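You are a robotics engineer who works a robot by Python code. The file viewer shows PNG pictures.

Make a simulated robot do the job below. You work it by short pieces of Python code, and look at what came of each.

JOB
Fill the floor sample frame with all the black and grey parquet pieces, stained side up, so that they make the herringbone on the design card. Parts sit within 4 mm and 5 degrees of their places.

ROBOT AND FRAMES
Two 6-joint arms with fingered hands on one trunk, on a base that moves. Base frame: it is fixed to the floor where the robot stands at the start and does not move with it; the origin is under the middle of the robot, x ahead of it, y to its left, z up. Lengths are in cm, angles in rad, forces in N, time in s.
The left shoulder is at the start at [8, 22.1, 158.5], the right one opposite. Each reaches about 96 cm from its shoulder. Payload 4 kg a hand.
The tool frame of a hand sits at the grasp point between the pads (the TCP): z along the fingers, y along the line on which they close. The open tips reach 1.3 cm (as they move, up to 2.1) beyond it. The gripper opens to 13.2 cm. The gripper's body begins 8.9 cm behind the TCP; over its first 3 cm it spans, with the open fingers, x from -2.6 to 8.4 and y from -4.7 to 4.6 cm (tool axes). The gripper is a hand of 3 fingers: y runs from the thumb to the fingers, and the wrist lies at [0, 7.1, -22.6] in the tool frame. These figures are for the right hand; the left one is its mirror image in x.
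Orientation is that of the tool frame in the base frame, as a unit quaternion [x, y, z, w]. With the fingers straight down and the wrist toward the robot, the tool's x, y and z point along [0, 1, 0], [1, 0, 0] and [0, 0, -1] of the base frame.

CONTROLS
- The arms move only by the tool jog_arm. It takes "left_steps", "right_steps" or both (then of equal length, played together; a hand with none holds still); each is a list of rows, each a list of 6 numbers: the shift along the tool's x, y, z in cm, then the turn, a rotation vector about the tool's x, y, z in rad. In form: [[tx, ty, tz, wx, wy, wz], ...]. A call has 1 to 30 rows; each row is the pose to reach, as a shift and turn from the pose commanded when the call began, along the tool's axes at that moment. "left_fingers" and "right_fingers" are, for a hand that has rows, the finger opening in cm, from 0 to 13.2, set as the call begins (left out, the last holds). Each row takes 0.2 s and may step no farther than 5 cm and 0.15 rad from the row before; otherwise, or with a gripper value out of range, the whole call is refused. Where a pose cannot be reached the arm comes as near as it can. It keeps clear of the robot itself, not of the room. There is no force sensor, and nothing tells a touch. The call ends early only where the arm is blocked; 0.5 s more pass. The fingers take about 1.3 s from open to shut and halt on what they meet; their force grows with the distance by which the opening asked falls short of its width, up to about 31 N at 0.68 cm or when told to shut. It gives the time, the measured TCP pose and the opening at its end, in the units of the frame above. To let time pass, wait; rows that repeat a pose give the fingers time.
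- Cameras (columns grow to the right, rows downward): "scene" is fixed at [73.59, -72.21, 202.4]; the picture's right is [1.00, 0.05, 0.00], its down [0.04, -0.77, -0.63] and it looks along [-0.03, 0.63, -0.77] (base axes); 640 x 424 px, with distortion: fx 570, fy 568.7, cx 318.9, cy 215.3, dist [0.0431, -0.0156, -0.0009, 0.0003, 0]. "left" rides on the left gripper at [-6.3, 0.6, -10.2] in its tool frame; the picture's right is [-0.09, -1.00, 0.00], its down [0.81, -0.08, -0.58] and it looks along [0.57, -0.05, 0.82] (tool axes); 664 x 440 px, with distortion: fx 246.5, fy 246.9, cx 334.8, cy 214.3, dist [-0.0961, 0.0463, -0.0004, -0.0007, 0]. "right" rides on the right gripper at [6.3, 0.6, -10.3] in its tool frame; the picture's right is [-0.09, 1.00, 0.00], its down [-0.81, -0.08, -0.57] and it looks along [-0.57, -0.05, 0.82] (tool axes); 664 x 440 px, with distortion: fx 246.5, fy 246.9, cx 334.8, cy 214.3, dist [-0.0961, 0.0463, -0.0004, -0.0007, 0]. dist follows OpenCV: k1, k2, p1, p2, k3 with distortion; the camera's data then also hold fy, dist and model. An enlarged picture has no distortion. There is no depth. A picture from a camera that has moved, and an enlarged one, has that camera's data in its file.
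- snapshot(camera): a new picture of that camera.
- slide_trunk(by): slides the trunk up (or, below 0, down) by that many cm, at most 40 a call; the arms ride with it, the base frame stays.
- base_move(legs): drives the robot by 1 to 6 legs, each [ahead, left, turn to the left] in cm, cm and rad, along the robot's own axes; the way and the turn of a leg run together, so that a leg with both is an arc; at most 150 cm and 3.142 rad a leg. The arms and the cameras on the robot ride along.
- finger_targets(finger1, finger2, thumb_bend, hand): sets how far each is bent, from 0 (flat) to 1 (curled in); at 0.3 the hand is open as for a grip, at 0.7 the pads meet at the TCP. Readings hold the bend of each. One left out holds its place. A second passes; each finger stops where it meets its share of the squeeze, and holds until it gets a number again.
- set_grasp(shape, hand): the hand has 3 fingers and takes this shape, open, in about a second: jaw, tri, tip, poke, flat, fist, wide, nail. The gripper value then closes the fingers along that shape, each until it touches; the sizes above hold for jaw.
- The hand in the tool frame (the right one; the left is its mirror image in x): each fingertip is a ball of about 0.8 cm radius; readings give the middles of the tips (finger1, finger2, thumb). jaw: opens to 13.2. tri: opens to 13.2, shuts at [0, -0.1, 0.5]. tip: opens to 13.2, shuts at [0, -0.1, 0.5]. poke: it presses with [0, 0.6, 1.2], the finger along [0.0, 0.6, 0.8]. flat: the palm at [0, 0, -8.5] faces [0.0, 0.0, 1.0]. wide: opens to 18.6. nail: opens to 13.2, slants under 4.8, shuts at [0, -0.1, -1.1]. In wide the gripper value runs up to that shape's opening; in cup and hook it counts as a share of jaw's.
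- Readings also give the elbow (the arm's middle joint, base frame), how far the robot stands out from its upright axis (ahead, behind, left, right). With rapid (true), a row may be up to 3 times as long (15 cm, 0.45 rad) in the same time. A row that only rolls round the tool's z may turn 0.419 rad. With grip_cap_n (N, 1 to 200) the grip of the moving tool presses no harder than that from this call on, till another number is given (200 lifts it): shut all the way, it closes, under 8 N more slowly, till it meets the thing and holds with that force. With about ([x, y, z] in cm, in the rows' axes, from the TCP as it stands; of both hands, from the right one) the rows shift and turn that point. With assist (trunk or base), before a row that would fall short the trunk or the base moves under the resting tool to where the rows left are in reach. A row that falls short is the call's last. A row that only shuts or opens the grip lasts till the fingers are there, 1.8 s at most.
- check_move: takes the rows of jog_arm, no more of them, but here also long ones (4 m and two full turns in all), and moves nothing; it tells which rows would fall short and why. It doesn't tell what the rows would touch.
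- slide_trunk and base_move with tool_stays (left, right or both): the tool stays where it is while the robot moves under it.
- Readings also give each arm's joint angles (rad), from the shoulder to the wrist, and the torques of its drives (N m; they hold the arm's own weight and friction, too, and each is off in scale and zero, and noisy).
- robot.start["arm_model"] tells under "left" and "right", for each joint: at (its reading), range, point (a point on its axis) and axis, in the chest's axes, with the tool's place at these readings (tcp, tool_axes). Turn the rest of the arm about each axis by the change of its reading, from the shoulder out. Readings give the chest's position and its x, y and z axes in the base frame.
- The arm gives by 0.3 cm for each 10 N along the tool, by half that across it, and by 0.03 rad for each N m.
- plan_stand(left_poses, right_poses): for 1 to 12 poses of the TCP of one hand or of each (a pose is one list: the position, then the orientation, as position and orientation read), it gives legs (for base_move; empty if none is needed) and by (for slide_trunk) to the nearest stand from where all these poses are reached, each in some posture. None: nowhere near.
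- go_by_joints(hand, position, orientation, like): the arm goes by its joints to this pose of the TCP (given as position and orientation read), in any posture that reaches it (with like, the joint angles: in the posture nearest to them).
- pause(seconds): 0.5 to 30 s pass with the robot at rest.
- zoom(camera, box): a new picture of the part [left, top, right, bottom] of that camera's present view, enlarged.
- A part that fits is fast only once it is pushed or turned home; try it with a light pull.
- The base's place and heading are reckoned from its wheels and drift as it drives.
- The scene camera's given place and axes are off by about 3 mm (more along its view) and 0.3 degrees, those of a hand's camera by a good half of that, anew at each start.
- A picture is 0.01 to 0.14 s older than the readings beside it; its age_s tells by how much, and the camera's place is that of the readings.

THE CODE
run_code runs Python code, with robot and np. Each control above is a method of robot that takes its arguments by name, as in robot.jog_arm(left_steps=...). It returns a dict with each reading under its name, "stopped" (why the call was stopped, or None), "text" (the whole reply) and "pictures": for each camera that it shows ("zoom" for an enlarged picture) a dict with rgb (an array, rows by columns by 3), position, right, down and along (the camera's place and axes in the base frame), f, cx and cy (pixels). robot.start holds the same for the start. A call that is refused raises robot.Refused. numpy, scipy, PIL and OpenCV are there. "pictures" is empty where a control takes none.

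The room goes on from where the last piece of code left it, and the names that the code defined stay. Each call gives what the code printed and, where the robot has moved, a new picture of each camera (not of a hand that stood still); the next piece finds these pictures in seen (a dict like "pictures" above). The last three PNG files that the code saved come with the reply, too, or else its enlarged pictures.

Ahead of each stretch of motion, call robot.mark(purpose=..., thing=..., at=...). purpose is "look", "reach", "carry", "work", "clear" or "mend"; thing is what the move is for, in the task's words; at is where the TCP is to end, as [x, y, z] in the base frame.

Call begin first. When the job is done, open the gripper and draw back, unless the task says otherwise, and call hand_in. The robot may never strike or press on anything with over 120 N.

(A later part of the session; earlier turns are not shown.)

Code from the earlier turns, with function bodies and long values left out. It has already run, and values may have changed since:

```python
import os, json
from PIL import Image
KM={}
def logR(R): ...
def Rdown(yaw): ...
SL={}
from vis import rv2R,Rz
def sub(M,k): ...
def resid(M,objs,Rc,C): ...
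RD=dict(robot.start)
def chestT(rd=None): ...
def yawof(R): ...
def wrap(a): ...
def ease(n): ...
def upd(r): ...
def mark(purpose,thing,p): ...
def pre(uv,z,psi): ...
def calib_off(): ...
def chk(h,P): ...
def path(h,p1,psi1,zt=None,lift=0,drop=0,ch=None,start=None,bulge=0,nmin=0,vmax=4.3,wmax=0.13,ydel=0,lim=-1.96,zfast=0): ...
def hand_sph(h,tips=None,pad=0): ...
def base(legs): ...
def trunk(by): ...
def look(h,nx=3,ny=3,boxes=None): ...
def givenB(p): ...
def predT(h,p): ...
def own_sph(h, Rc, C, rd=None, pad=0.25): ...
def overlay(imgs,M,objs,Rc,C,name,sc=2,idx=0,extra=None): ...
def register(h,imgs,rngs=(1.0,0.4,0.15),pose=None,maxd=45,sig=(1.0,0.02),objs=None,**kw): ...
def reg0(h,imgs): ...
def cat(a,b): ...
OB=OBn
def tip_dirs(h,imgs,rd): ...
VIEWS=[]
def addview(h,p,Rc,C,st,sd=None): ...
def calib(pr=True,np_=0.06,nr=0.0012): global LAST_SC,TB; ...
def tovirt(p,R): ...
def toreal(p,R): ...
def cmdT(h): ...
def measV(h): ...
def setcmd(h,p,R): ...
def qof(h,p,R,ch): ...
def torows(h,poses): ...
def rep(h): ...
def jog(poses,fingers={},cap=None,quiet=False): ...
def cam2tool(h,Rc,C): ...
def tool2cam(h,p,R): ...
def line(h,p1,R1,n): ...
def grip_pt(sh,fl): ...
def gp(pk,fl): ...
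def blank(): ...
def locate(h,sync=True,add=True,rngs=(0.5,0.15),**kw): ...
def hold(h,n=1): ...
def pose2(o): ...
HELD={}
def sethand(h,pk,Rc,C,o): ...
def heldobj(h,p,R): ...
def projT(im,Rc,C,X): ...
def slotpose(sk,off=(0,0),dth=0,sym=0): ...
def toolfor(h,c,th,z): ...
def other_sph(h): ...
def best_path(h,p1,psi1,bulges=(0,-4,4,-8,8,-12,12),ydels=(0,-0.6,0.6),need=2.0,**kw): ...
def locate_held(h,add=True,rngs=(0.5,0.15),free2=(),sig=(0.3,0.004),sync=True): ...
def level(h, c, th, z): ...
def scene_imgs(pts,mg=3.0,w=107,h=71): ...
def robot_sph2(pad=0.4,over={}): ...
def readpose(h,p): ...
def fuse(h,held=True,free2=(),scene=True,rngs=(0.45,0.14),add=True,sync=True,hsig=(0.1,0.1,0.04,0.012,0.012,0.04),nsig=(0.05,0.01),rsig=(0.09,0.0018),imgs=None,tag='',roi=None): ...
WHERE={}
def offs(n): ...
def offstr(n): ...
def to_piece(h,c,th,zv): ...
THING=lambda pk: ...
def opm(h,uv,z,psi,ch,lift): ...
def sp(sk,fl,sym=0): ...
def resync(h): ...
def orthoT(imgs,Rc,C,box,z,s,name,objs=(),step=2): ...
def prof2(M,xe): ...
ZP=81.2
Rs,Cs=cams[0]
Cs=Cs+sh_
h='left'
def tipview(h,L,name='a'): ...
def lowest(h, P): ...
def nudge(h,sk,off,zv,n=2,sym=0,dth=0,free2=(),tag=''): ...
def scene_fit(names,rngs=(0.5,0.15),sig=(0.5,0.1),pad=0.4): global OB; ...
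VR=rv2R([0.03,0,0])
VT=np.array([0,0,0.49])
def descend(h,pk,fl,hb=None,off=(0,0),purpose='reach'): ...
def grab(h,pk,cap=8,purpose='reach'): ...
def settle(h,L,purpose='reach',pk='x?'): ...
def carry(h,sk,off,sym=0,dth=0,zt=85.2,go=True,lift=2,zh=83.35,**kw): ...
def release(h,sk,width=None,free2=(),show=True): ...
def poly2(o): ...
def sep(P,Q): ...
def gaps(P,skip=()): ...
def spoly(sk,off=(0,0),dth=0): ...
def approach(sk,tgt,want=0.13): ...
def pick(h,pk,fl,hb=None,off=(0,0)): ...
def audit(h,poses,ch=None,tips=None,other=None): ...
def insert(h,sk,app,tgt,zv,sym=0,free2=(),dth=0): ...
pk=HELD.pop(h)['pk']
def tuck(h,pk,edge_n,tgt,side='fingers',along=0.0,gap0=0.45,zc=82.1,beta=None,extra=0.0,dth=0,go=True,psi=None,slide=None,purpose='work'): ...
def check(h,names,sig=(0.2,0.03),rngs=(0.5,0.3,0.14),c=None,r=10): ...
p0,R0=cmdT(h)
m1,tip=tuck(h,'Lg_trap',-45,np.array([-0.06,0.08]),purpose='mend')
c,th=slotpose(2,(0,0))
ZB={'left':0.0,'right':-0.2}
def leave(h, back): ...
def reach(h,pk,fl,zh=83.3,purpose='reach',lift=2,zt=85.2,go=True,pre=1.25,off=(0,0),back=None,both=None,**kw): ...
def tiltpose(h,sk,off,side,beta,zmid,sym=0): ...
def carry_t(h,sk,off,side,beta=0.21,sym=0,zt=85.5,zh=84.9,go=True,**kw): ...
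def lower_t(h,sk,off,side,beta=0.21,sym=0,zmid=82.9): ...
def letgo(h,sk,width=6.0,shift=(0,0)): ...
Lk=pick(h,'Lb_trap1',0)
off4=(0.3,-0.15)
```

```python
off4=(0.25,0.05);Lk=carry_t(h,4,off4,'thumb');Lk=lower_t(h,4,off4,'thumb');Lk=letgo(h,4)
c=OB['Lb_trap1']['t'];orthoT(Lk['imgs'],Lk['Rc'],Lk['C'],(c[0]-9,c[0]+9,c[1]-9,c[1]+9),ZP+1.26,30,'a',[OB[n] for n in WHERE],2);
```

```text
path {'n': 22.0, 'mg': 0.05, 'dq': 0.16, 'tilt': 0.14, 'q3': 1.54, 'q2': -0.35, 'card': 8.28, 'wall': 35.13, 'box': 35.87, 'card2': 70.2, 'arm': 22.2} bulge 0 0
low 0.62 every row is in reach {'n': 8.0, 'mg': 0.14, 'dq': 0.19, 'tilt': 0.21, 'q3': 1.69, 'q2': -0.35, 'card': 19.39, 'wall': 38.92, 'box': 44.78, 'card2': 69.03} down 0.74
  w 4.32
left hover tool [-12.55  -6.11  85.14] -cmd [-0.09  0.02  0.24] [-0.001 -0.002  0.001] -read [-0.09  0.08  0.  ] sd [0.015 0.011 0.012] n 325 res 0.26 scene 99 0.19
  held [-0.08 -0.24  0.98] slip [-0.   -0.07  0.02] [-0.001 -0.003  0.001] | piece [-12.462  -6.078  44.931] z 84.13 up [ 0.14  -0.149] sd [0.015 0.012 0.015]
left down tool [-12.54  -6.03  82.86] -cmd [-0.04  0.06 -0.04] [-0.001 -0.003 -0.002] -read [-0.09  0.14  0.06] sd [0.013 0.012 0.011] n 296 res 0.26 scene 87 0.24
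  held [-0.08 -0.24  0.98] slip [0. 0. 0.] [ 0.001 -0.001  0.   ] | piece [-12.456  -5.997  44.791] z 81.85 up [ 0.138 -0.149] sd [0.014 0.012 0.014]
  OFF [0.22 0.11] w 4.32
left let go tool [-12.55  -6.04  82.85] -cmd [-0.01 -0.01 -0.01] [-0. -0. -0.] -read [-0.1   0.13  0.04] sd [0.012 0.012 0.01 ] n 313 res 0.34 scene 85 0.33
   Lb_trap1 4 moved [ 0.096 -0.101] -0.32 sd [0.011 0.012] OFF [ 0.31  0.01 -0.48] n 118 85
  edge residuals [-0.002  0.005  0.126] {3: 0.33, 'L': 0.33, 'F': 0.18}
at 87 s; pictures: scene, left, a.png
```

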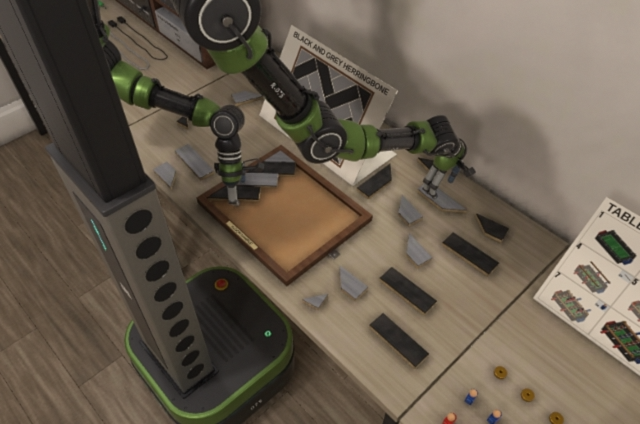

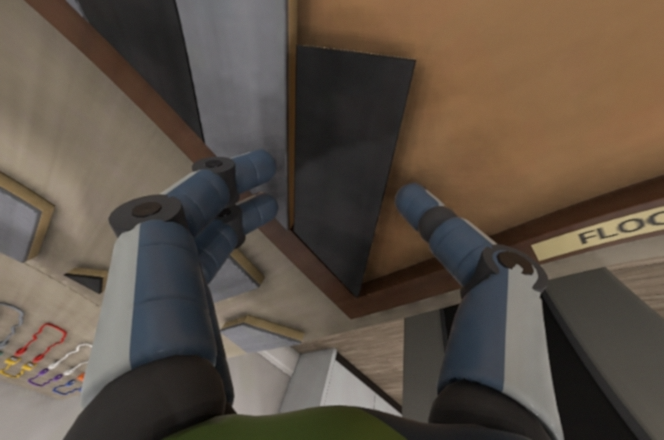

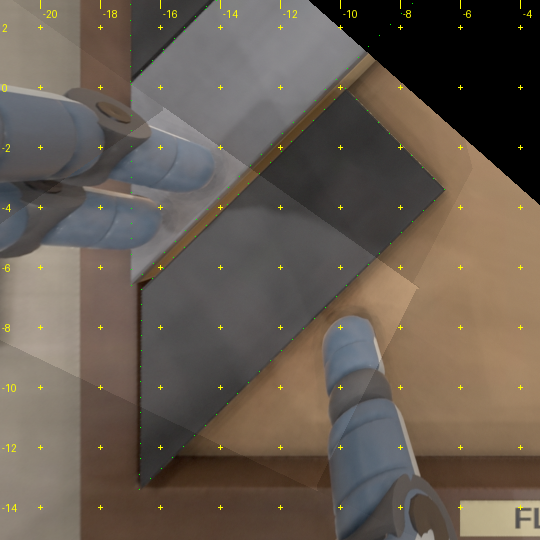

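```python
def push(h,pk,edge_n,tgt,side,extra=0.0,slide_extra=0.0,dz=0.0,dth=0):
    sk=WHERE[pk];tgt=np.array(tgt,float);n=np.array([np.cos(np.radians(edge_n)),np.sin(np.radians(edge_n))]);t=np.array([-n[1],n[0]])
    Pn=poly2(OB[pk]);Pt=spoly(sk,tgt,dth);cn=OB[pk]['t'][:2];ct=SL[sk]['c']+tgt;p0,R=cmdT(h);w=RD[h+'_grip_width'];yf=(w+1.7)/2
    tip,rad=(VR.T@(np.array([0,yf+0.01,0.51])-VT),0.8) if side=='fingers' else (VR.T@(np.array([0,-yf+0.01,0.39])-VT),0.9)
    ms=p0+R@tip;s0=ms[:2]@t;tn=Pn[np.argsort(-(Pn@n))[:2]];d0=np.interp(s0,*zip(*sorted(zip(tn@t,tn@n))))
    mc=np.r_[n*min(d0+rad,ms[:2]@n)+t*s0,ms[2]+dz];m1=np.r_[n*((Pt@n).max()+rad-0.06-extra)+t*(s0+(ct-cn)@t+slide_extra),ms[2]+dz]
    P=[(m-R@tip,R) for m in (mc,(mc+m1)/2,m1)];print('push from gap %.2f by'%(ms[:2]@n-d0-rad),np.round(m1-mc,2)[:2],'tip z %.2f'%mc[2])
    mark('work',THING(pk),P[-1][0]);jog({h:P},quiet=True);o=dict(OB[pk]);th=slotpose(sk)[1];th0=np.radians(pose2(o)[2]);th+=np.pi*np.round(wrap(th0-th)/np.pi)
    o['t']=np.r_[ct,ZP];o['R']=Rz(th+dth);OB[pk]=o;return m1,tip
m1,tip=push(h,'Lb_trap1',-45,(-0.06,0.14),'thumb',slide_extra=-0.05)
Lk=check(h,['Lb_trap1','Lg_trap'],sig={'Lb_trap1':(0.2,0.03),'Lg_trap':(0.04,0.005)});print('tip',Lk['p']+Lk['R']@tip-m1)
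```

```text
push from gap 0.45 by [-0.45  0.14] tip z 82.05
left check tool [-13.19  -5.6   82.82] -cmd [ 0.13 -0.01 -0.03] [-0.001 -0.001 -0.   ] -read [-0.    0.08  0.08] sd [0.012 0.013 0.011] n 279 res 0.29 scene 108 0.18
   Lb_trap1 4 moved [ 0.282 -0.045] -0.40 sd [0.012 0.013] OFF [ 0.22  0.09 -0.4 ] n 90 73
   Lg_trap 3 moved [-0.     0.015] 0.02 sd [0.018 0.017] OFF [-0.04  0.11  0.21] n 4 35
   gaps 4 {3: 0.22, 'L': 0.25, 'F': 0.26}
   gaps 3 {2: 0.03, 4: 0.22, 'L': 0.04}
tip [ 0.12502137 -0.01317928 -0.02077124]
at 88 s; pictures: scene, left, chk.png
```

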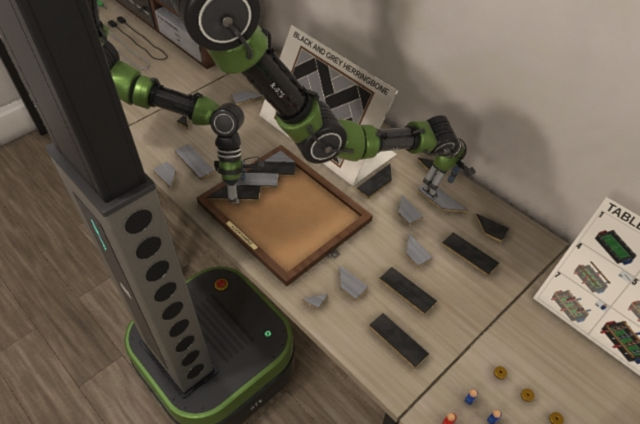

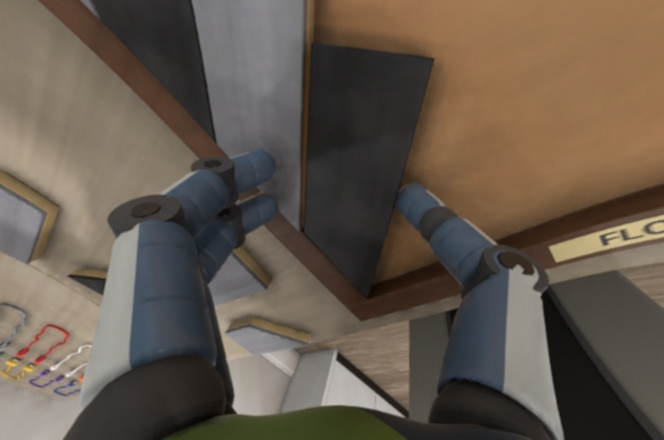

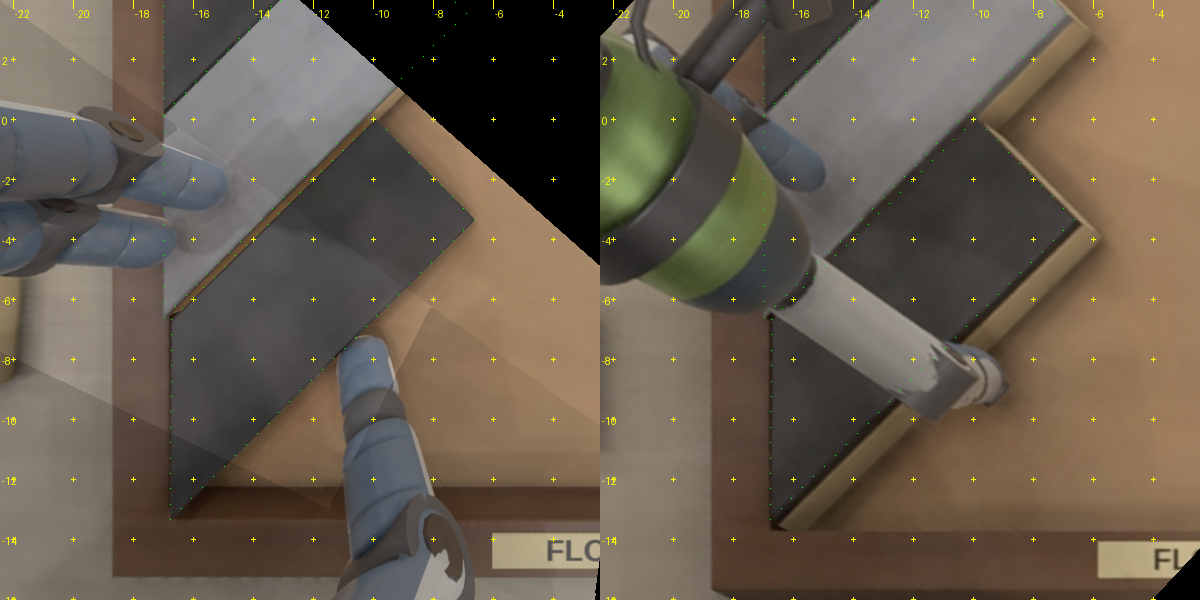

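```python
def shove(h,d,pk,n=2):
    p0,R0=cmdT(h);t=p0+np.r_[d,0] if len(d)==2 else p0+np.array(d);mark('work',THING(pk),t);jog({h:line(h,t,R0,n)},quiet=True)
nn=np.array([1,-1])/2**.5;tt_=np.array([1,1])/2**.5
shove(h,-0.29*nn-0.33*tt_,'Lb_trap1');OB['Lb_trap1']=dict(OB['Lb_trap1'],t=np.r_[SL[4]['c']+[0,0.15],ZP])
Lk=check(h,['Lb_trap1','Lg_trap'],sig={'Lb_trap1':(0.2,0.03),'Lg_trap':(0.04,0.005)})
```

```text
left check tool [-13.67  -5.62  82.84] -cmd [-0.04  0.01  0.01] [ 0.    -0.001  0.001] -read [-0.11  0.03  0.1 ] sd [0.012 0.014 0.012] n 253 res 0.25 scene 97 0.20
   Lb_trap1 4 moved [0.008 0.07 ] -0.07 sd [0.013 0.013] OFF [ 0.01  0.22 -0.47] n 68 62
   Lg_trap 3 moved [-0.003  0.005] -0.01 sd [0.018 0.018] OFF [-0.04  0.11  0.2 ] n 3 35
   gaps 4 {3: -0.02, 'L': 0.03, 'F': 0.39}
   gaps 3 {2: 0.02, 4: -0.02, 'L': 0.04}
at 89 s; pictures: scene, left, chk.png
```

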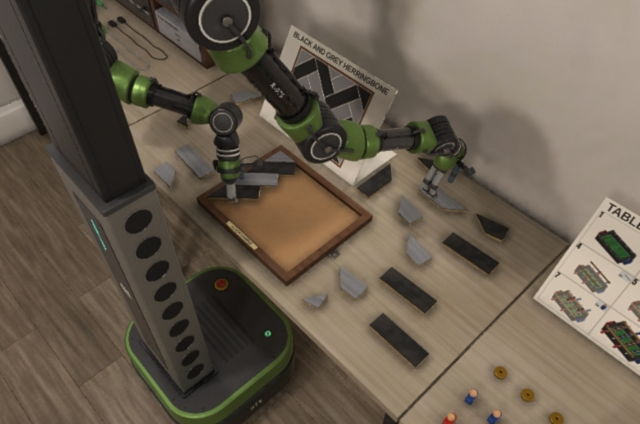

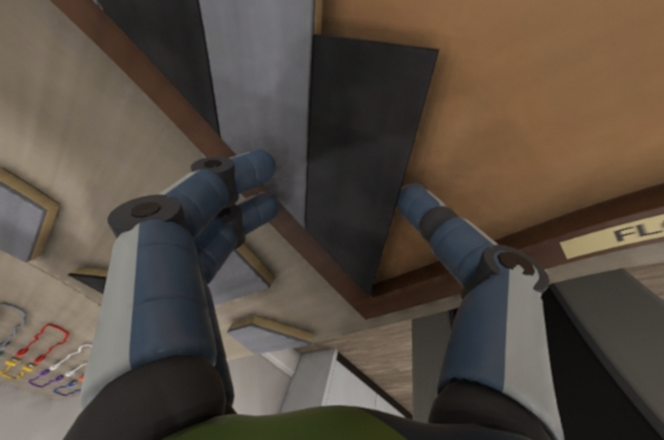

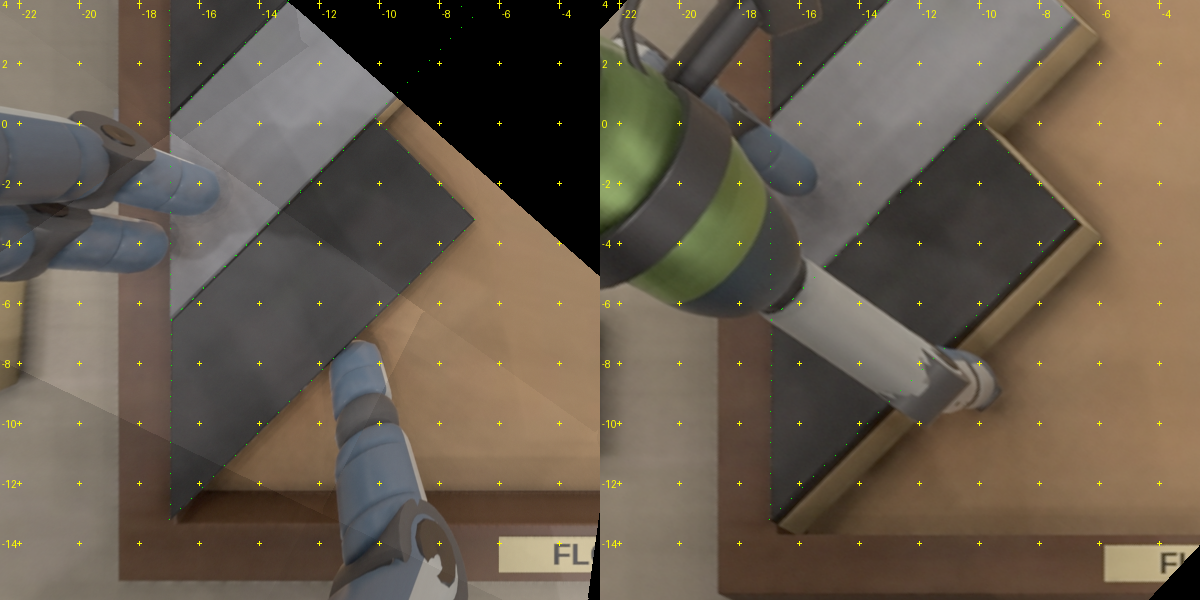

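```python
Lk=reach(h,'Lg_st2',0,back=(0.25,-0.25),need=2.5);scene_fit(['Lb_trap1','Lg_trap','Lb_trap2'],rngs=(0.25,0.12),sig=(0.05,0.01));Lk=pick(h,'Lg_st2',0)
off5=(0.0,0.08);print(gaps(spoly(5,off5)));P=carry_t(h,5,off5,'fingers',beta=0.06,zh=84.6,go=False);blank()
```

```text
path {'n': 14.0, 'mg': 0.16, 'dq': 0.23, 'tilt': 0.16, 'q3': 1.0, 'q2': -0.38, 'card': 4.21, 'wall': 17.61, 'box': 9.09, 'card2': 70.2, 'arm': 21.0} bulge 0 0
low 0.84 every row is in reach
left over piece tool [-45.68  21.66  83.38] -cmd [ 0.02 -0.23  0.08] [-0.002  0.004  0.003] -read [-0.08 -0.06  0.03] sd [0.007 0.01  0.016] n 272 res 0.27 scene 0 
Lb_trap1 [-12.68  -5.89  44.6 ] moved [-0.01  0.    0.07] n 75 sd [0.011 0.011] res 0.07 OFF [-0.    0.22 -0.4 ]
Lg_trap [-12.72   0.79  45.12] moved [-0.01  0.   -0.08] n 35 sd [0.021 0.02 ] res 0.07 OFF [-0.05  0.11  0.12]
Lb_trap2 [-12.71   7.52  44.96] moved [ 0.   -0.    0.05] n 35 sd [0.021 0.02 ] res 0.07 OFF [-0.04  0.05 -0.04]
left at piece tool [-45.74  21.84  81.13] -cmd [-0.05 -0.05  0.08] [-0.004  0.004  0.004] -read [-0.   -0.01  0.01] sd [0.007 0.011 0.014] n 260 res 0.30 scene 0 
  off grip [ 0.06  0.03 -0.08] tilt [-0.002  0.005 -0.004]
left gripped tool [-45.72  21.81  81.11] -cmd [ 0.02 -0.03 -0.01] [ 0.002 -0.    -0.   ] -read [-0.   -0.    0.02] sd [0.023 0.016 0.017] n 240 res 0.20 scene 21 0.14
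  held [-0.68 -0.26  1.04] slip [-0.02  0.04 -0.06] [ 0.001  0.002 -0.005] | piece [-45.25   22.36   70.208] z 80.07 up [-0.001  0.   ] sd [0.024 0.015 0.022]
  w 4.45 [[-1.17, 3.12, 0.53], [1.17, 2.95, 0.53], [0.02, -2.96, 0.45]] tip out [0.75 0.58 0.61] tip height [1.11 1.11 0.99]
{4: np.float64(0.17471125815304278), 'L': np.float64(0.13600579401778745), 'F': np.float64(0.15354980121828987)}
path {'n': 33.0, 'mg': 0.05, 'dq': 0.11, 'tilt': 0.16, 'q3': 0.94, 'q2': -0.39, 'card': 2.71, 'wall': 17.67, 'box': 9.06, 'card2': 69.56, 'arm': 15.09} bulge -4 0
low 0.57 every row is in reach {'n': 8.0, 'mg': 0.05, 'dq': 0.09, 'tilt': 0.06, 'q3': 1.59, 'q2': -0.34, 'card': 24.53, 'wall': 49.78, 'box': 42.21, 'card2': 69.12} down 0.18
at 96 s; pictures: scene, left
```

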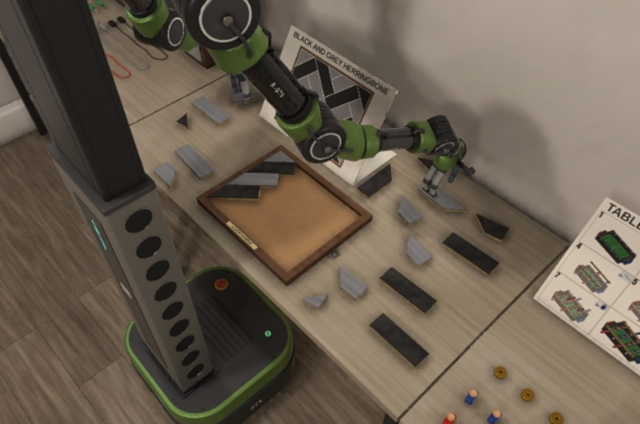

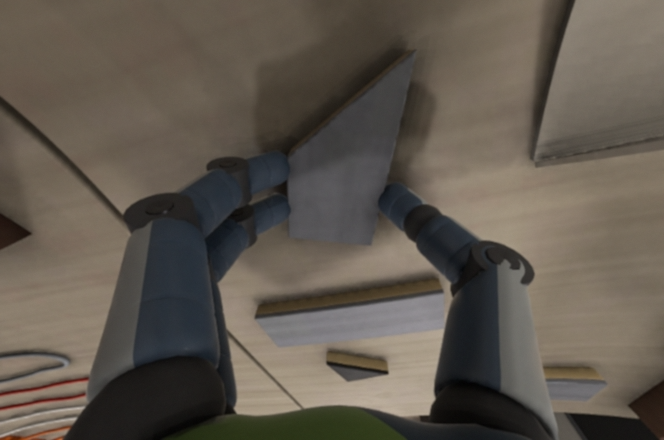

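```python
def view(L,c,r=8,s=30):
    orthoT(L['imgs'],L['Rc'],L['C'],(c[0]-r,c[0]+r,c[1]-r,c[1]+r),ZP+1.26,s,'a',[OB[n] for n in WHERE],2)
Lk=carry_t(h,5,off5,'fingers',beta=0.06,zh=84.6,need=3);Lk=lower_t(h,5,off5,'fingers',beta=0.06,zmid=83.32)
e=Lk['objs']['Lg_st2']['t'][:2]-SL[5]['c'];print(gaps(poly2(Lk['objs']['Lg_st2'])))
if np.abs(e-off5).max()<0.15: Lk=letgo(h,5,5.3);view(Lk,OB['Lg_st2']['t'])
else: blank()
```

```text
path {'n': 33.0, 'mg': 0.05, 'dq': 0.13, 'tilt': 0.16, 'q3': 0.94, 'q2': -0.46, 'card': 3.49, 'wall': 17.67, 'box': 9.06, 'card2': 69.56, 'arm': 15.18} bulge -8 0
low 0.57 every row is in reach {'n': 8.0, 'mg': 0.05, 'dq': 0.09, 'tilt': 0.06, 'q3': 1.59, 'q2': -0.39, 'card': 26.16, 'wall': 51.45, 'box': 41.76, 'card2': 69.12} down 0.18
  w 4.33
left hover tool [-10.62 -10.57  84.57] -cmd [-0.01  0.03 -0.03] [-0.004 -0.007 -0.   ] -read [0.09 0.13 0.04] sd [0.008 0.006 0.012] n 333 res 0.21 scene 39 0.19
  held [-0.67 -0.27  1.08] slip [ 0.02 -0.01  0.04] [ 0.003 -0.002 -0.003] | piece [ -11.314  -10.81  -134.841] z 83.50 up [ 0.043 -0.039] sd [0.014 0.014 0.021]
left down tool [-10.68 -10.63  83.29] -cmd [-0.07 -0.01 -0.03] [ 0.     0.001 -0.006] -read [-0.01  0.01  0.05] sd [0.007 0.006 0.011] n 292 res 0.18 scene 32 0.18
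  held [-0.67 -0.27  1.08] slip [-0.   -0.01 -0.  ] [ 0.001 -0.     0.   ] | piece [ -11.389  -10.855 -135.327] z 82.23 up [ 0.051 -0.045] sd [0.015 0.015 0.028]
  OFF [-0.08  0.08] w 4.33
{4: np.float64(0.14614090362443832), 'L': np.float64(0.049529266256900684), 'F': np.float64(0.152633008810934)}
left let go tool [-10.67 -10.63  83.29] -cmd [ 0. -0.  0.] [ 0.    -0.001 -0.   ] -read [-0.01  0.01  0.04] sd [0.007 0.006 0.011] n 280 res 0.22 scene 21 0.43
   Lg_st2 5 moved [0.197 0.03 ] -0.97 sd [0.014 0.013] OFF [ 0.12  0.11 -1.3 ] n 43 21
  edge residuals [-0.002  0.006  0.015] {4: 0.17, 'L': 0.2, 'F': 0.16}
at 106 s; pictures: scene, left, a.png
```

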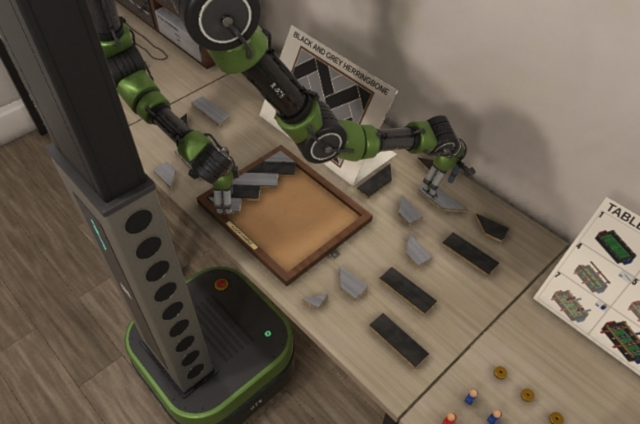

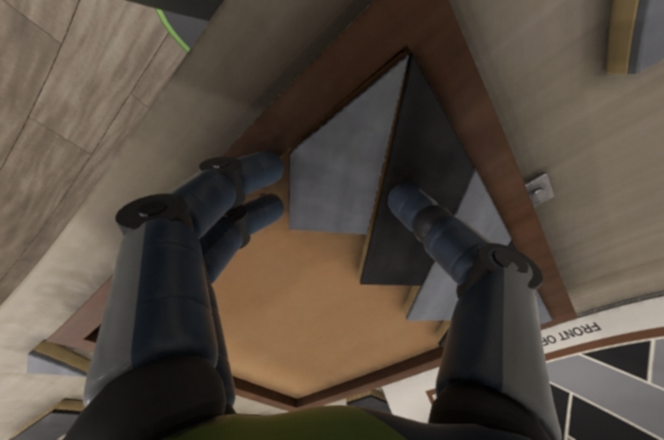

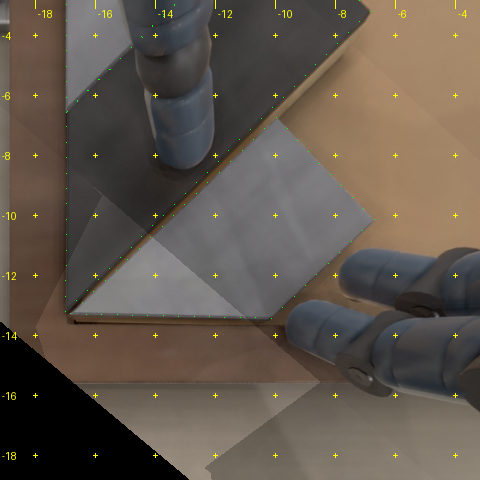

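```python
Lk=reach(h,'Lb_tri',0);scene_fit(['Lg_st2'],rngs=(0.25,0.12),sig=(0.05,0.02));Lk=pick(h,'Lb_tri',0)
off6=approach(6,(0,0),0.11);tipview(h,Lk)
```

```text
path {'n': 41.0, 'mg': 0.05, 'dq': 0.1, 'tilt': 0.1, 'q3': 1.57, 'q2': -0.48, 'card': 18.69, 'wall': 40.32, 'box': 19.41, 'card2': 69.48, 'arm': 15.21} bulge 0 0
low 1.47 left hand would fall short: row 19, 20, 21, 22, 23, 24, 25, 26, 27, 28, 29, 30 (row 19: the arm would meet the robot's body; short by 0.4 cm and 0.052 rad; another posture of the arm reaches the last pose; with assist the robot looks for a place from which the rows are in reach)
Traceback (most recent call last):
  File "code73", line 2, in <module>
    Lk=reach(h,'Lb_tri',0);scene_fit(['Lg_st2'],rngs=(0.25,0.12),sig=(0.05,0.02));Lk=pick(h,'Lb_tri',0)
  File "code67", line 11, in reach
    assert tx=='every row is in reach' and lo>0.3
           ^^^^^^^^^^^^^^^^^^^^^^^^^^^^^^^^^^^^^^
AssertionError
at 106 s; pictures: scene
```

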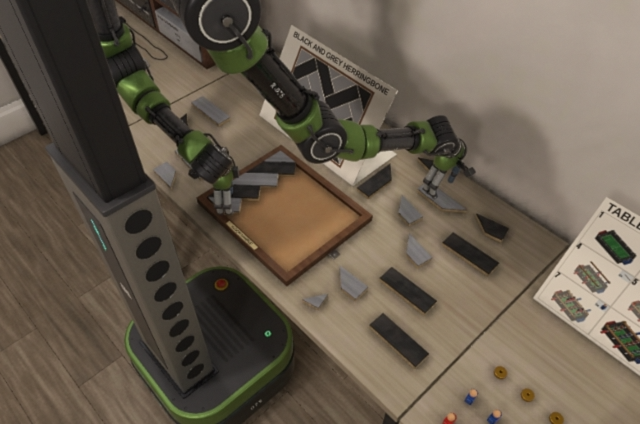

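```python
def best_path(h,p1,psi1,bulges=(0,-4,4,-8,8,-12,12),ydels=(0,-0.6,0.6),need=2.0,**kw):
    cand=[];oth=other_sph(h)
    for b in bulges:
        for yd in ydels:
            try: P=path(h,p1,psi1,bulge=b,ydel=yd,**kw)
            except Exception: continue
            a=audit(h,P,tips=RD[h+'_fingertips'],other=oth)
            if a['mg']<0: continue
            cl=min(a[k] for k in ('card','wall','box','card2','arm'))
            c=a['n']+15*a['tilt']+0.15*abs(b)+abs(yd)+20*max(0,need-cl)+60*max(0,a['dq']-0.22)+200*max(0,0.03-a['mg'])+30*max(0,0.3-a['q3'])+25*max(0,-0.33-a['q2'])
            cand.append((c,P,a,b,yd))
            if b==0 and yd==0 and c<a['n']+1.0 and chk(h,P)=='every row is in reach': print('path',a);return P
    cand.sort(key=lambda x:x[0])
    for best in cand[:10]:
        if chk(h,best[1])=='every row is in reach': break
    else: best=cand[0]
    print('path',best[2],'bulge',best[3],best[4]);return best[1]
Lk=reach(h,'Lb_tri',0);scene_fit(['Lg_st2'],rngs=(0.25,0.12),sig=(0.05,0.02));Lk=pick(h,'Lb_tri',0)
off6=approach(6,(0,0),0.11);tipview(h,Lk)
```

```text
path {'n': 41.0, 'mg': 0.05, 'dq': 0.09, 'tilt': 0.1, 'q3': 1.57, 'q2': -0.41, 'card': 17.05, 'wall': 37.0, 'box': 19.41, 'card2': 69.18, 'arm': 14.78} bulge -4 0
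low 1.47 every row is in reach
left over piece tool [-49.14   0.7   83.49] -cmd [-0.06 -0.16  0.19] [0.005 0.003 0.004] -read [-0.01  0.04  0.03] sd [0.009 0.007 0.011] n 301 res 0.50 scene 0 
Lg_st2 [ -11.2   -10.83 -136.39] moved [-0.01 -0.01 -0.09] n 36 sd [0.015 0.016] res 0.11 OFF [ 0.11  0.1  -1.39]
left at piece tool [-49.01   0.86  81.13] -cmd [0.07 0.   0.08] [ 0.004  0.002 -0.004] -read [0.04 0.08 0.09] sd [0.009 0.007 0.009] n 256 res 0.56 scene 0 
  off grip [ 0.06 -0.04 -0.08] tilt [ 0.002 -0.004  0.004]
left gripped tool [-49.05   0.89  81.1 ] -cmd [-0.05  0.04 -0.03] [-0.001 -0.001 -0.001] -read [0.03 0.1  0.08] sd [0.014 0.008 0.012] n 239 res 0.42 scene 42 0.80
  held [-0.02 -0.    1.06] slip [ 0.03  0.08 -0.05] [0.001 0.001 0.001] | piece [-49.073   0.914 148.21 ] z 80.04 up [-0.002  0.   ] sd [0.017 0.015 0.018]
  w 2.16 [[-1.19, 2.06, 0.49], [1.18, 1.97, 0.5], [-0.03, -1.68, 0.42]] tip out [0.72 0.69 0.58] tip height [1.13 1.1  1.08]
slot 6 approach [0.24 0.06] {5: np.float64(0.11), 'F': np.float64(0.13)} at target {5: np.float64(-0.01), 'F': np.float64(0.07)}
at 117 s; pictures: scene, left, a.png
```

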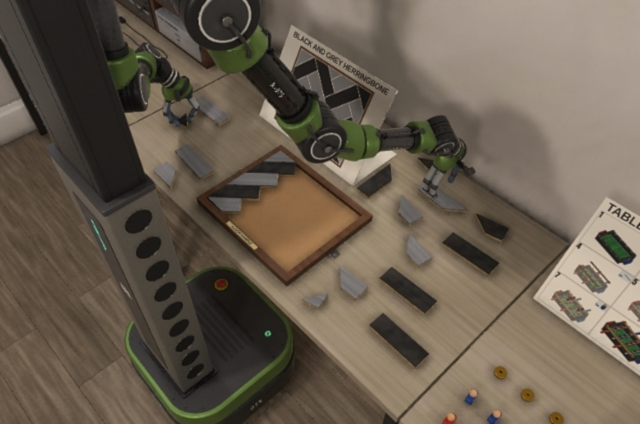

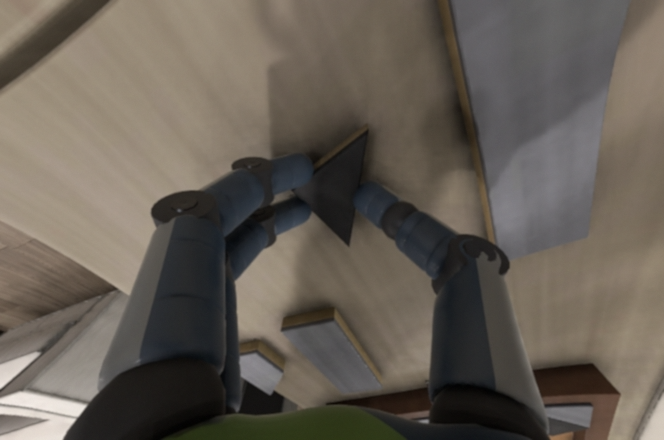

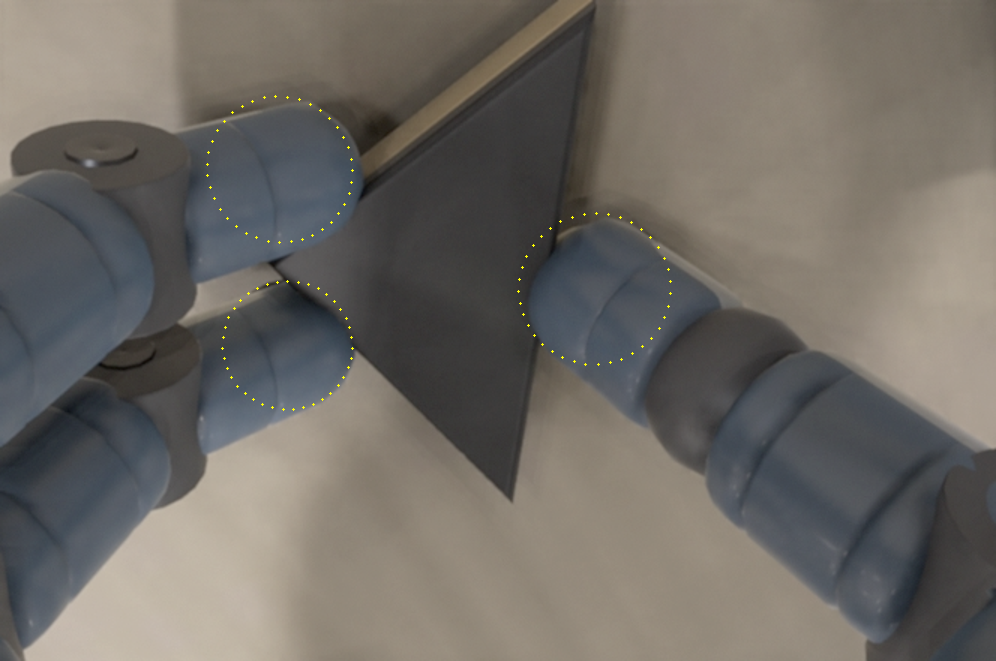

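```python
off6=(0.2,0.07);Lk=carry_t(h,6,off6,'thumb',beta=0.03,zh=84.6);Lk=lower_t(h,6,off6,'thumb',beta=0.03,zmid=83.33)
e=Lk['objs']['Lb_tri']['t'][:2]-SL[6]['c'];g=gaps(poly2(Lk['objs']['Lb_tri']));print(g)
if np.abs(e-off6).max()<0.15 and min(g.values())>-0.03: Lk=letgo(h,6,3.1);view(Lk,OB['Lb_tri']['t'])
else: blank()
```

```text
path {'n': 25.0, 'mg': 0.31, 'dq': 0.13, 'tilt': 0.0, 'q3': 1.58, 'q2': -0.39, 'card': 11.74, 'wall': 32.58, 'box': 19.38, 'card2': 66.46, 'arm': 13.11} bulge 12 0
low 0.66 every row is in reach {'n': 8.0, 'mg': 0.33, 'dq': 0.12, 'tilt': 0.03, 'q3': 1.6, 'q2': -0.25, 'card': 17.63, 'wall': 37.62, 'box': 44.25, 'card2': 66.55} down 0.39
  w 2.04
left hover tool [ -6.64 -12.08  84.72] -cmd [-0.03  0.33  0.12] [-0.     0.002  0.003] -read [-0.05  0.06  0.12] sd [0.011 0.007 0.012] n 317 res 0.25 scene 44 0.17
  held [-0.07 -0.07  1.07] slip [-0.05 -0.06  0.01] [0.001 0.001 0.001] | piece [ -6.576 -12.111   0.105] z 83.64 up [ 0.007 -0.03 ] sd [0.023 0.015 0.026]
left down tool [ -6.66 -12.38  83.29] -cmd [-0.   -0.04 -0.04] [-0.002  0.002  0.003] -read [-0.12  0.17  0.08] sd [0.011 0.007 0.011] n 301 res 0.31 scene 44 0.23
  held [-0.07 -0.07  1.07] slip [ 0.   -0.01 -0.  ] [0.002 0.002 0.001] | piece [ -6.594 -12.419   0.15 ] z 82.22 up [ 0.009 -0.027] sd [0.028 0.015 0.03 ]
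  OFF [0.19 0.03] w 2.04
{5: np.float64(0.10303997305282575), 'F': np.float64(0.09114174196425395)}
left let go tool [ -6.72 -12.38  83.27] -cmd [-0.06 -0.   -0.02] [ 0. -0.  0.] -read [-0.13  0.16  0.08] sd [0.01  0.007 0.012] n 271 res 0.28 scene 18 0.24
   Lb_tri 6 moved [-0.013 -0.015] -0.24 sd [0.212 0.213] OFF [ 0.18  0.01 -0.09] n 16 18
  edge residuals [-0.001  0.003  0.005] {5: 0.11, 'F': 0.08}
at 125 s; pictures: scene, left, a.png
```

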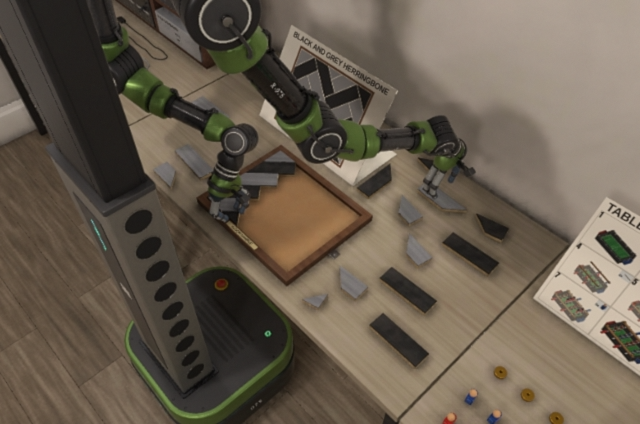

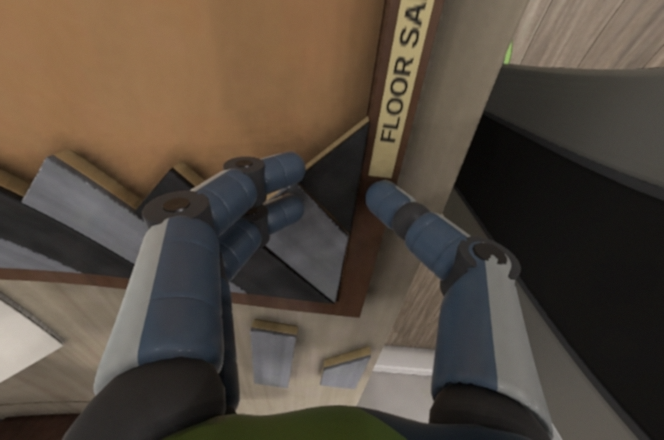

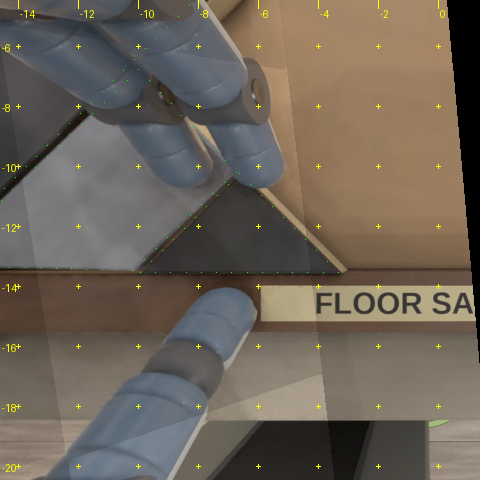

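```python
def relyaw(h,uv,psi,ch):
    q=qof(h,np.r_[uv,83],Rdown(psi),ch);return None if q is None else round(float(q[5]),1)
def mgR(h,p,R,ch):
    q=qof(h,np.array(p),R,ch)
    if q is None: return -1
    r=KM[h]['rng'];return min(np.minimum(q-r[:,0],r[:,1]-q).min(),q[2]-0.25,q[1]+0.5)
def combos(pk,sk,free_n,ch=None,beta=0.21):
    ch=ch or chestT();h='left' if pk[0]=='L' else 'right';out=[]
    for fl in (0,1):
        a=gp(pk,fl);m1=min(mgR(h,np.r_[a[0],z],Rdown(a[1]),ch) for z in (81,83.3))
        b=sp(sk,fl);side='fingers' if np.cos(b[1]-np.radians(free_n))>0 else 'thumb';R=Rdown(b[1])@rv2R([beta if side=='fingers' else -beta,0,0]);m2=min(mgR(h,np.r_[b[0],z],R,ch) for z in (82.7,84.8))
        print(f"{pk}->{sk} fl{fl} pick yaw {np.degrees(a[1]):.0f} m {m1:.2f} j7 {relyaw(h,a[0],a[1],ch)} | place yaw {np.degrees(b[1]):.0f} {side} m {m2:.2f} j7 {relyaw(h,b[0],b[1],ch)}")
print(RD['left_joint angles'][6],RD['right_joint angles'][6])
combos('Rg_trap',7,45);combos('Rb_rect3',8,45);combos('Rb_rect2',8,45);combos('Lg_rect1',9,45);combos('Lg_rect2',9,45);combos('Rb_trap',10,45);combos('Rg_tri',11,-45,beta=0);combos('Rg_st3',12,-45);combos('Rb_rect2',13,-45)
```

```text
1.136 2.681
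Rg_trap->7 fl0 pick yaw -93 m 0.33 j7 2.7 | place yaw -135 thumb m -0.01 j7 -1.0
Rg_trap->7 fl1 pick yaw 87 m -1.00 j7 None | place yaw 45 fingers m 0.04 j7 1.3
Rb_rect3->8 fl0 pick yaw 89 m 0.35 j7 -1.0 | place yaw -135 thumb m 0.07 j7 -1.2
Rb_rect3->8 fl1 pick yaw -91 m 0.47 j7 1.6 | place yaw 45 fingers m 0.18 j7 1.1
Rb_rect2->8 fl0 pick yaw -88 m 0.46 j7 1.8 | place yaw -135 thumb m 0.07 j7 -1.2
Rb_rect2->8 fl1 pick yaw 92 m 0.22 j7 -0.8 | place yaw 45 fingers m 0.18 j7 1.1
Lg_rect1->9 fl0 pick yaw 91 m 0.02 j7 -0.4 | place yaw -135 thumb m 0.08 j7 -2.8
Lg_rect1->9 fl1 pick yaw -89 m 0.22 j7 2.4 | place yaw 45 fingers m -0.09 j7 0.2
Lg_rect2->9 fl0 pick yaw 85 m 0.01 j7 0.0 | place yaw -135 thumb m 0.08 j7 -2.8
Lg_rect2->9 fl1 pick yaw -95 m -0.29 j7 -2.8 | place yaw 45 fingers m -0.09 j7 0.2
Rb_trap->10 fl0 pick yaw 0 m 0.57 j7 1.3 | place yaw 45 fingers m 0.12 j7 1.0
Rb_trap->10 fl1 pick yaw -180 m 0.58 j7 -1.3 | place yaw -135 thumb m 0.32 j7 -1.5
Rg_tri->11 fl0 pick yaw -29 m 0.12 j7 0.6 | place yaw -90 fingers m 0.23 j7 -2.6
Rg_tri->11 fl1 pick yaw 151 m -0.06 j7 -1.7 | place yaw 90 thumb m -0.04 j7 0.3
Rg_st3->12 fl0 pick yaw -86 m 0.13 j7 1.7 | place yaw 135 thumb m 0.18 j7 -0.5
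Rg_st3->12 fl1 pick yaw 94 m 0.18 j7 -0.8 | place yaw -45 fingers m 0.12 j7 2.2
Rb_rect2->13 fl0 pick yaw -88 m 0.46 j7 1.8 | place yaw 135 thumb m 0.21 j7 -0.5
Rb_rect2->13 fl1 pick yaw 92 m 0.22 j7 -0.8 | place yaw -45 fingers m 0.03 j7 2.0
at 125 s; pictures: none, as the robot has not moved
```

```python
PL,wd=reach('left','Lg_rect1',0,zh=83.3,go=False);resync('right')
uv,ps=gp('Rg_trap',0);PR=line('right',np.r_[uv,83.1],Rdown(ps),4);PR=[cmdT('right')]*(len(PL)-4)+PR
assert chk('left',PL)=='every row is in reach'
mark('reach','grey parquet piece',PR[-1][0]);jog({'left':PL,'right':PR},{'left':wd},quiet=True)
h='right';Lk=fuse(h,held=False,tag='over piece');scene_fit(['Lb_tri','Lg_st2'],rngs=(0.25,0.12),sig=(0.04,0.02));Lk=pick(h,'Rg_trap',0);tipview(h,Lk)
def ab(a,b): return ((a+b)/2**.5,(b-a)/2**.5)
off7=ab(-0.06,0.36);print(gaps(spoly(7,off7)));P=carry_t(h,7,off7,'thumb',go=False,need=2.5)
```

```text
path {'n': 16.0, 'mg': 0.02, 'dq': 0.2, 'tilt': 0.12, 'q3': 1.34, 'q2': -0.39, 'card': 12.39, 'wall': 25.45, 'box': 14.02, 'card2': 66.62, 'arm': 13.49} bulge 0 0
low 0.96 every row is in reach
right over piece tool [26.4  34.53 83.13] -cmd [-0.11 -0.07  0.03] [0.006 0.002 0.001] -read [-0.02 -0.11 -0.01] sd [0.007 0.004 0.008] n 267 res 0.29 scene 0 
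Lb_tri [ -6.61 -12.43  -0.  ] moved [0.   0.   0.09] n 18 sd [0.03 0.03] res 0.06 OFF [ 0.18  0.01 -0.  ]
Lg_st2 [ -11.2   -10.83 -136.24] moved [0.   0.   0.15] n 18 sd [0.029 0.03 ] res 0.06 OFF [ 0.11  0.11 -1.24]
right at piece tool [26.53 34.58 80.88] -cmd [ 0.02 -0.03  0.  ] [-0.001 -0.005  0.001] -read [-0.   -0.1   0.05] sd [0.007 0.004 0.007] n 261 res 0.30 scene 0 
  off grip [ 0.02  0.03 -0.  ] tilt [-0.001  0.005 -0.001]
right gripped tool [26.56 34.62 80.85] -cmd [ 0.03  0.04 -0.04] [-0. -0. -0.] -read [ 0.01 -0.1   0.04] sd [0.009 0.011 0.008] n 243 res 0.23 scene 75 0.26
  held [-0.05 -0.16  0.84] slip [-0.02  0.03 -0.02] [ 0.001 -0.002 -0.001] | piece [ 26.526  34.781 176.85 ] z 80.00 up [ 0.002 -0.001] sd [0.013 0.013 0.013]
  w 4.36 [[1.23, 3.16, 0.56], [-1.24, 3.15, 0.54], [-0.02, -3.12, 0.38]] tip out [0.8  0.79 0.77] tip height [0.89 0.89 0.85]
{4: np.float64(0.13760157857106226), 5: np.float64(0.24094270143307206), 6: np.float64(0.3017079507216849), 'F': np.float64(0.37053464931663704)}
path {'n': 48.0, 'mg': 0.05, 'dq': 0.16, 'tilt': 0.16, 'q3': 0.65, 'q2': -0.47, 'card': 5.25, 'wall': 6.78, 'box': 61.59, 'card2': 26.53, 'arm': 15.5} bulge 4 0
low 0.51 every row is in reach {'n': 8.0, 'mg': 0.2, 'dq': 0.08, 'tilt': 0.21, 'q3': 1.82, 'q2': -0.52, 'card': 20.05, 'wall': 46.27, 'box': 61.79, 'card2': 52.43} down 0.58
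at 131 s; pictures: scene, right, left, a.png
```

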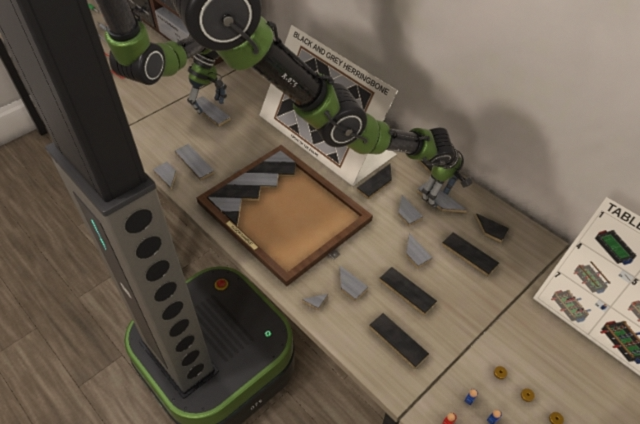

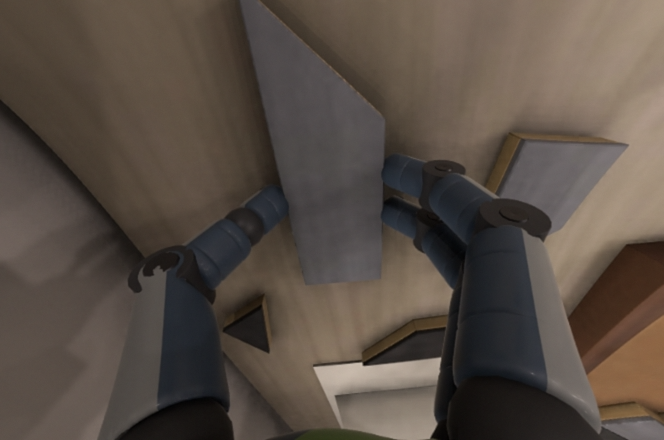

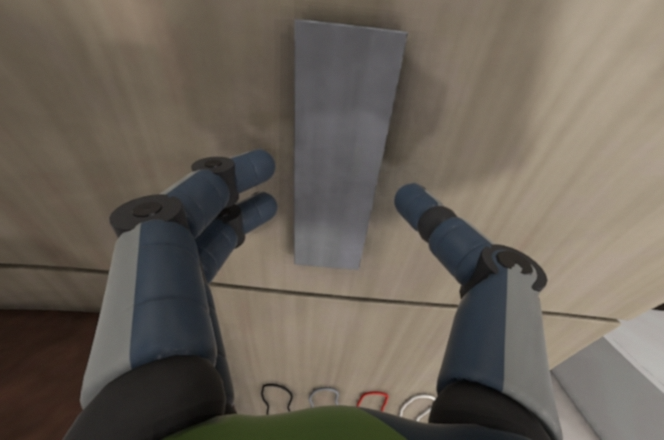

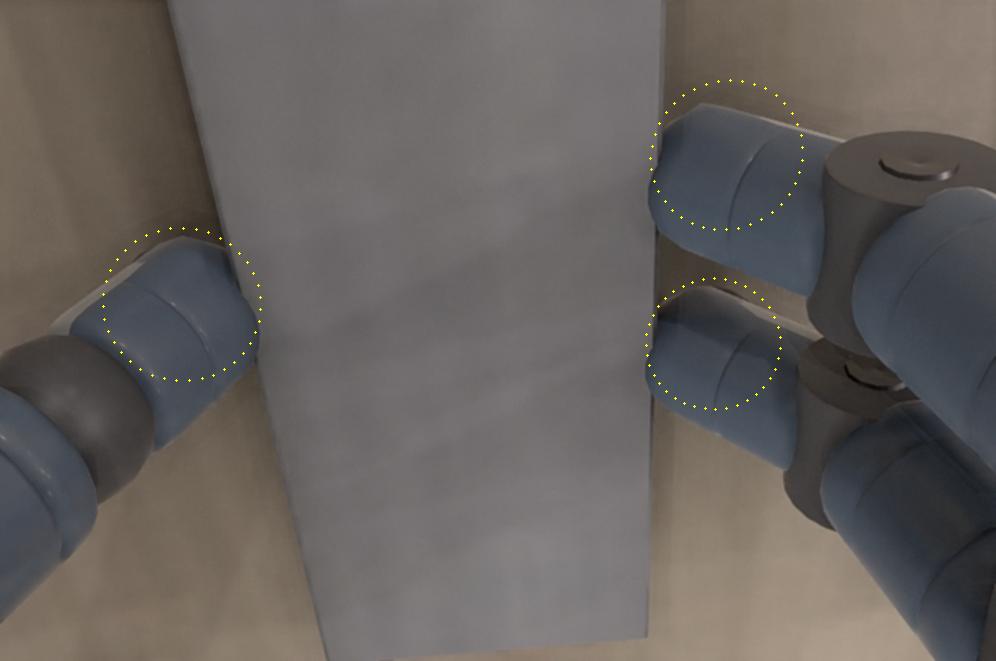

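```python
Lk=carry_t(h,7,off7,'thumb',need=2.5);Lk=lower_t(h,7,off7,'thumb',zmid=82.95)
e=Lk['objs']['Rg_trap']['t'][:2]-SL[7]['c'];g=gaps(poly2(Lk['objs']['Rg_trap']));print(g)
if np.abs(e-off7).max()<0.18 and min(g.values())>0.0: Lk=letgo(h,7,6.0);view(Lk,OB['Rg_trap']['t'],9)
else: blank()
```

```text
path {'n': 48.0, 'mg': 0.05, 'dq': 0.16, 'tilt': 0.16, 'q3': 0.65, 'q2': -0.47, 'card': 5.25, 'wall': 6.78, 'box': 61.59, 'card2': 26.53, 'arm': 15.5} bulge 4 0
low 0.51 every row is in reach {'n': 8.0, 'mg': 0.2, 'dq': 0.08, 'tilt': 0.21, 'q3': 1.82, 'q2': -0.52, 'card': 20.05, 'wall': 46.27, 'box': 61.79, 'card2': 52.43} down 0.58
  w 4.29
right hover tool [-4.   -8.95 84.86] -cmd [-0.19  0.05  0.16] [-0.     0.005 -0.001] -read [ 0.   -0.02  0.03] sd [0.024 0.01  0.017] n 231 res 0.23 scene 0 
  held [-0.05 -0.17  0.84] slip [-0.   -0.01 -0.  ] [-0.     0.001  0.001] | piece [ -4.043  -8.92  134.829] z 84.00 up [0.155 0.142] sd [0.027 0.016 0.043]
right down tool [-3.7  -9.01 82.75] -cmd [0.12 0.   0.  ] [-0.001 -0.008 -0.002] -read [-0.03 -0.1   0.08] sd [0.016 0.007 0.014] n 287 res 0.43 scene 0 
  held [-0.04 -0.17  0.85] slip [ 0.   -0.    0.01] [-0.     0.003  0.001] | piece [ -3.729  -8.982 134.809] z 81.88 up [0.141 0.145] sd [0.019 0.013 0.024]
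  OFF [0.34 0.3 ] w 4.29
{4: np.float64(0.2395454595583013), 5: np.float64(0.4052458180059215), 6: np.float64(0.4345598937221773), 'F': np.float64(0.31161687895266255)}
right let go tool [-3.68 -9.   82.76] -cmd [0.02 0.01 0.01] [0.    0.    0.001] -read [-0.03 -0.1   0.07] sd [0.02  0.007 0.012] n 303 res 0.56 scene 0 
   Rg_trap 7 moved [0.073 0.034] -0.04 sd [0.022 0.011] OFF [ 0.42  0.33 -0.25] n 119 0
  edge residuals [-0.002  0.006  0.014] {4: 0.27, 5: 0.44, 6: 0.45, 'F': 0.37}
at 144 s; pictures: scene, right, a.png
```

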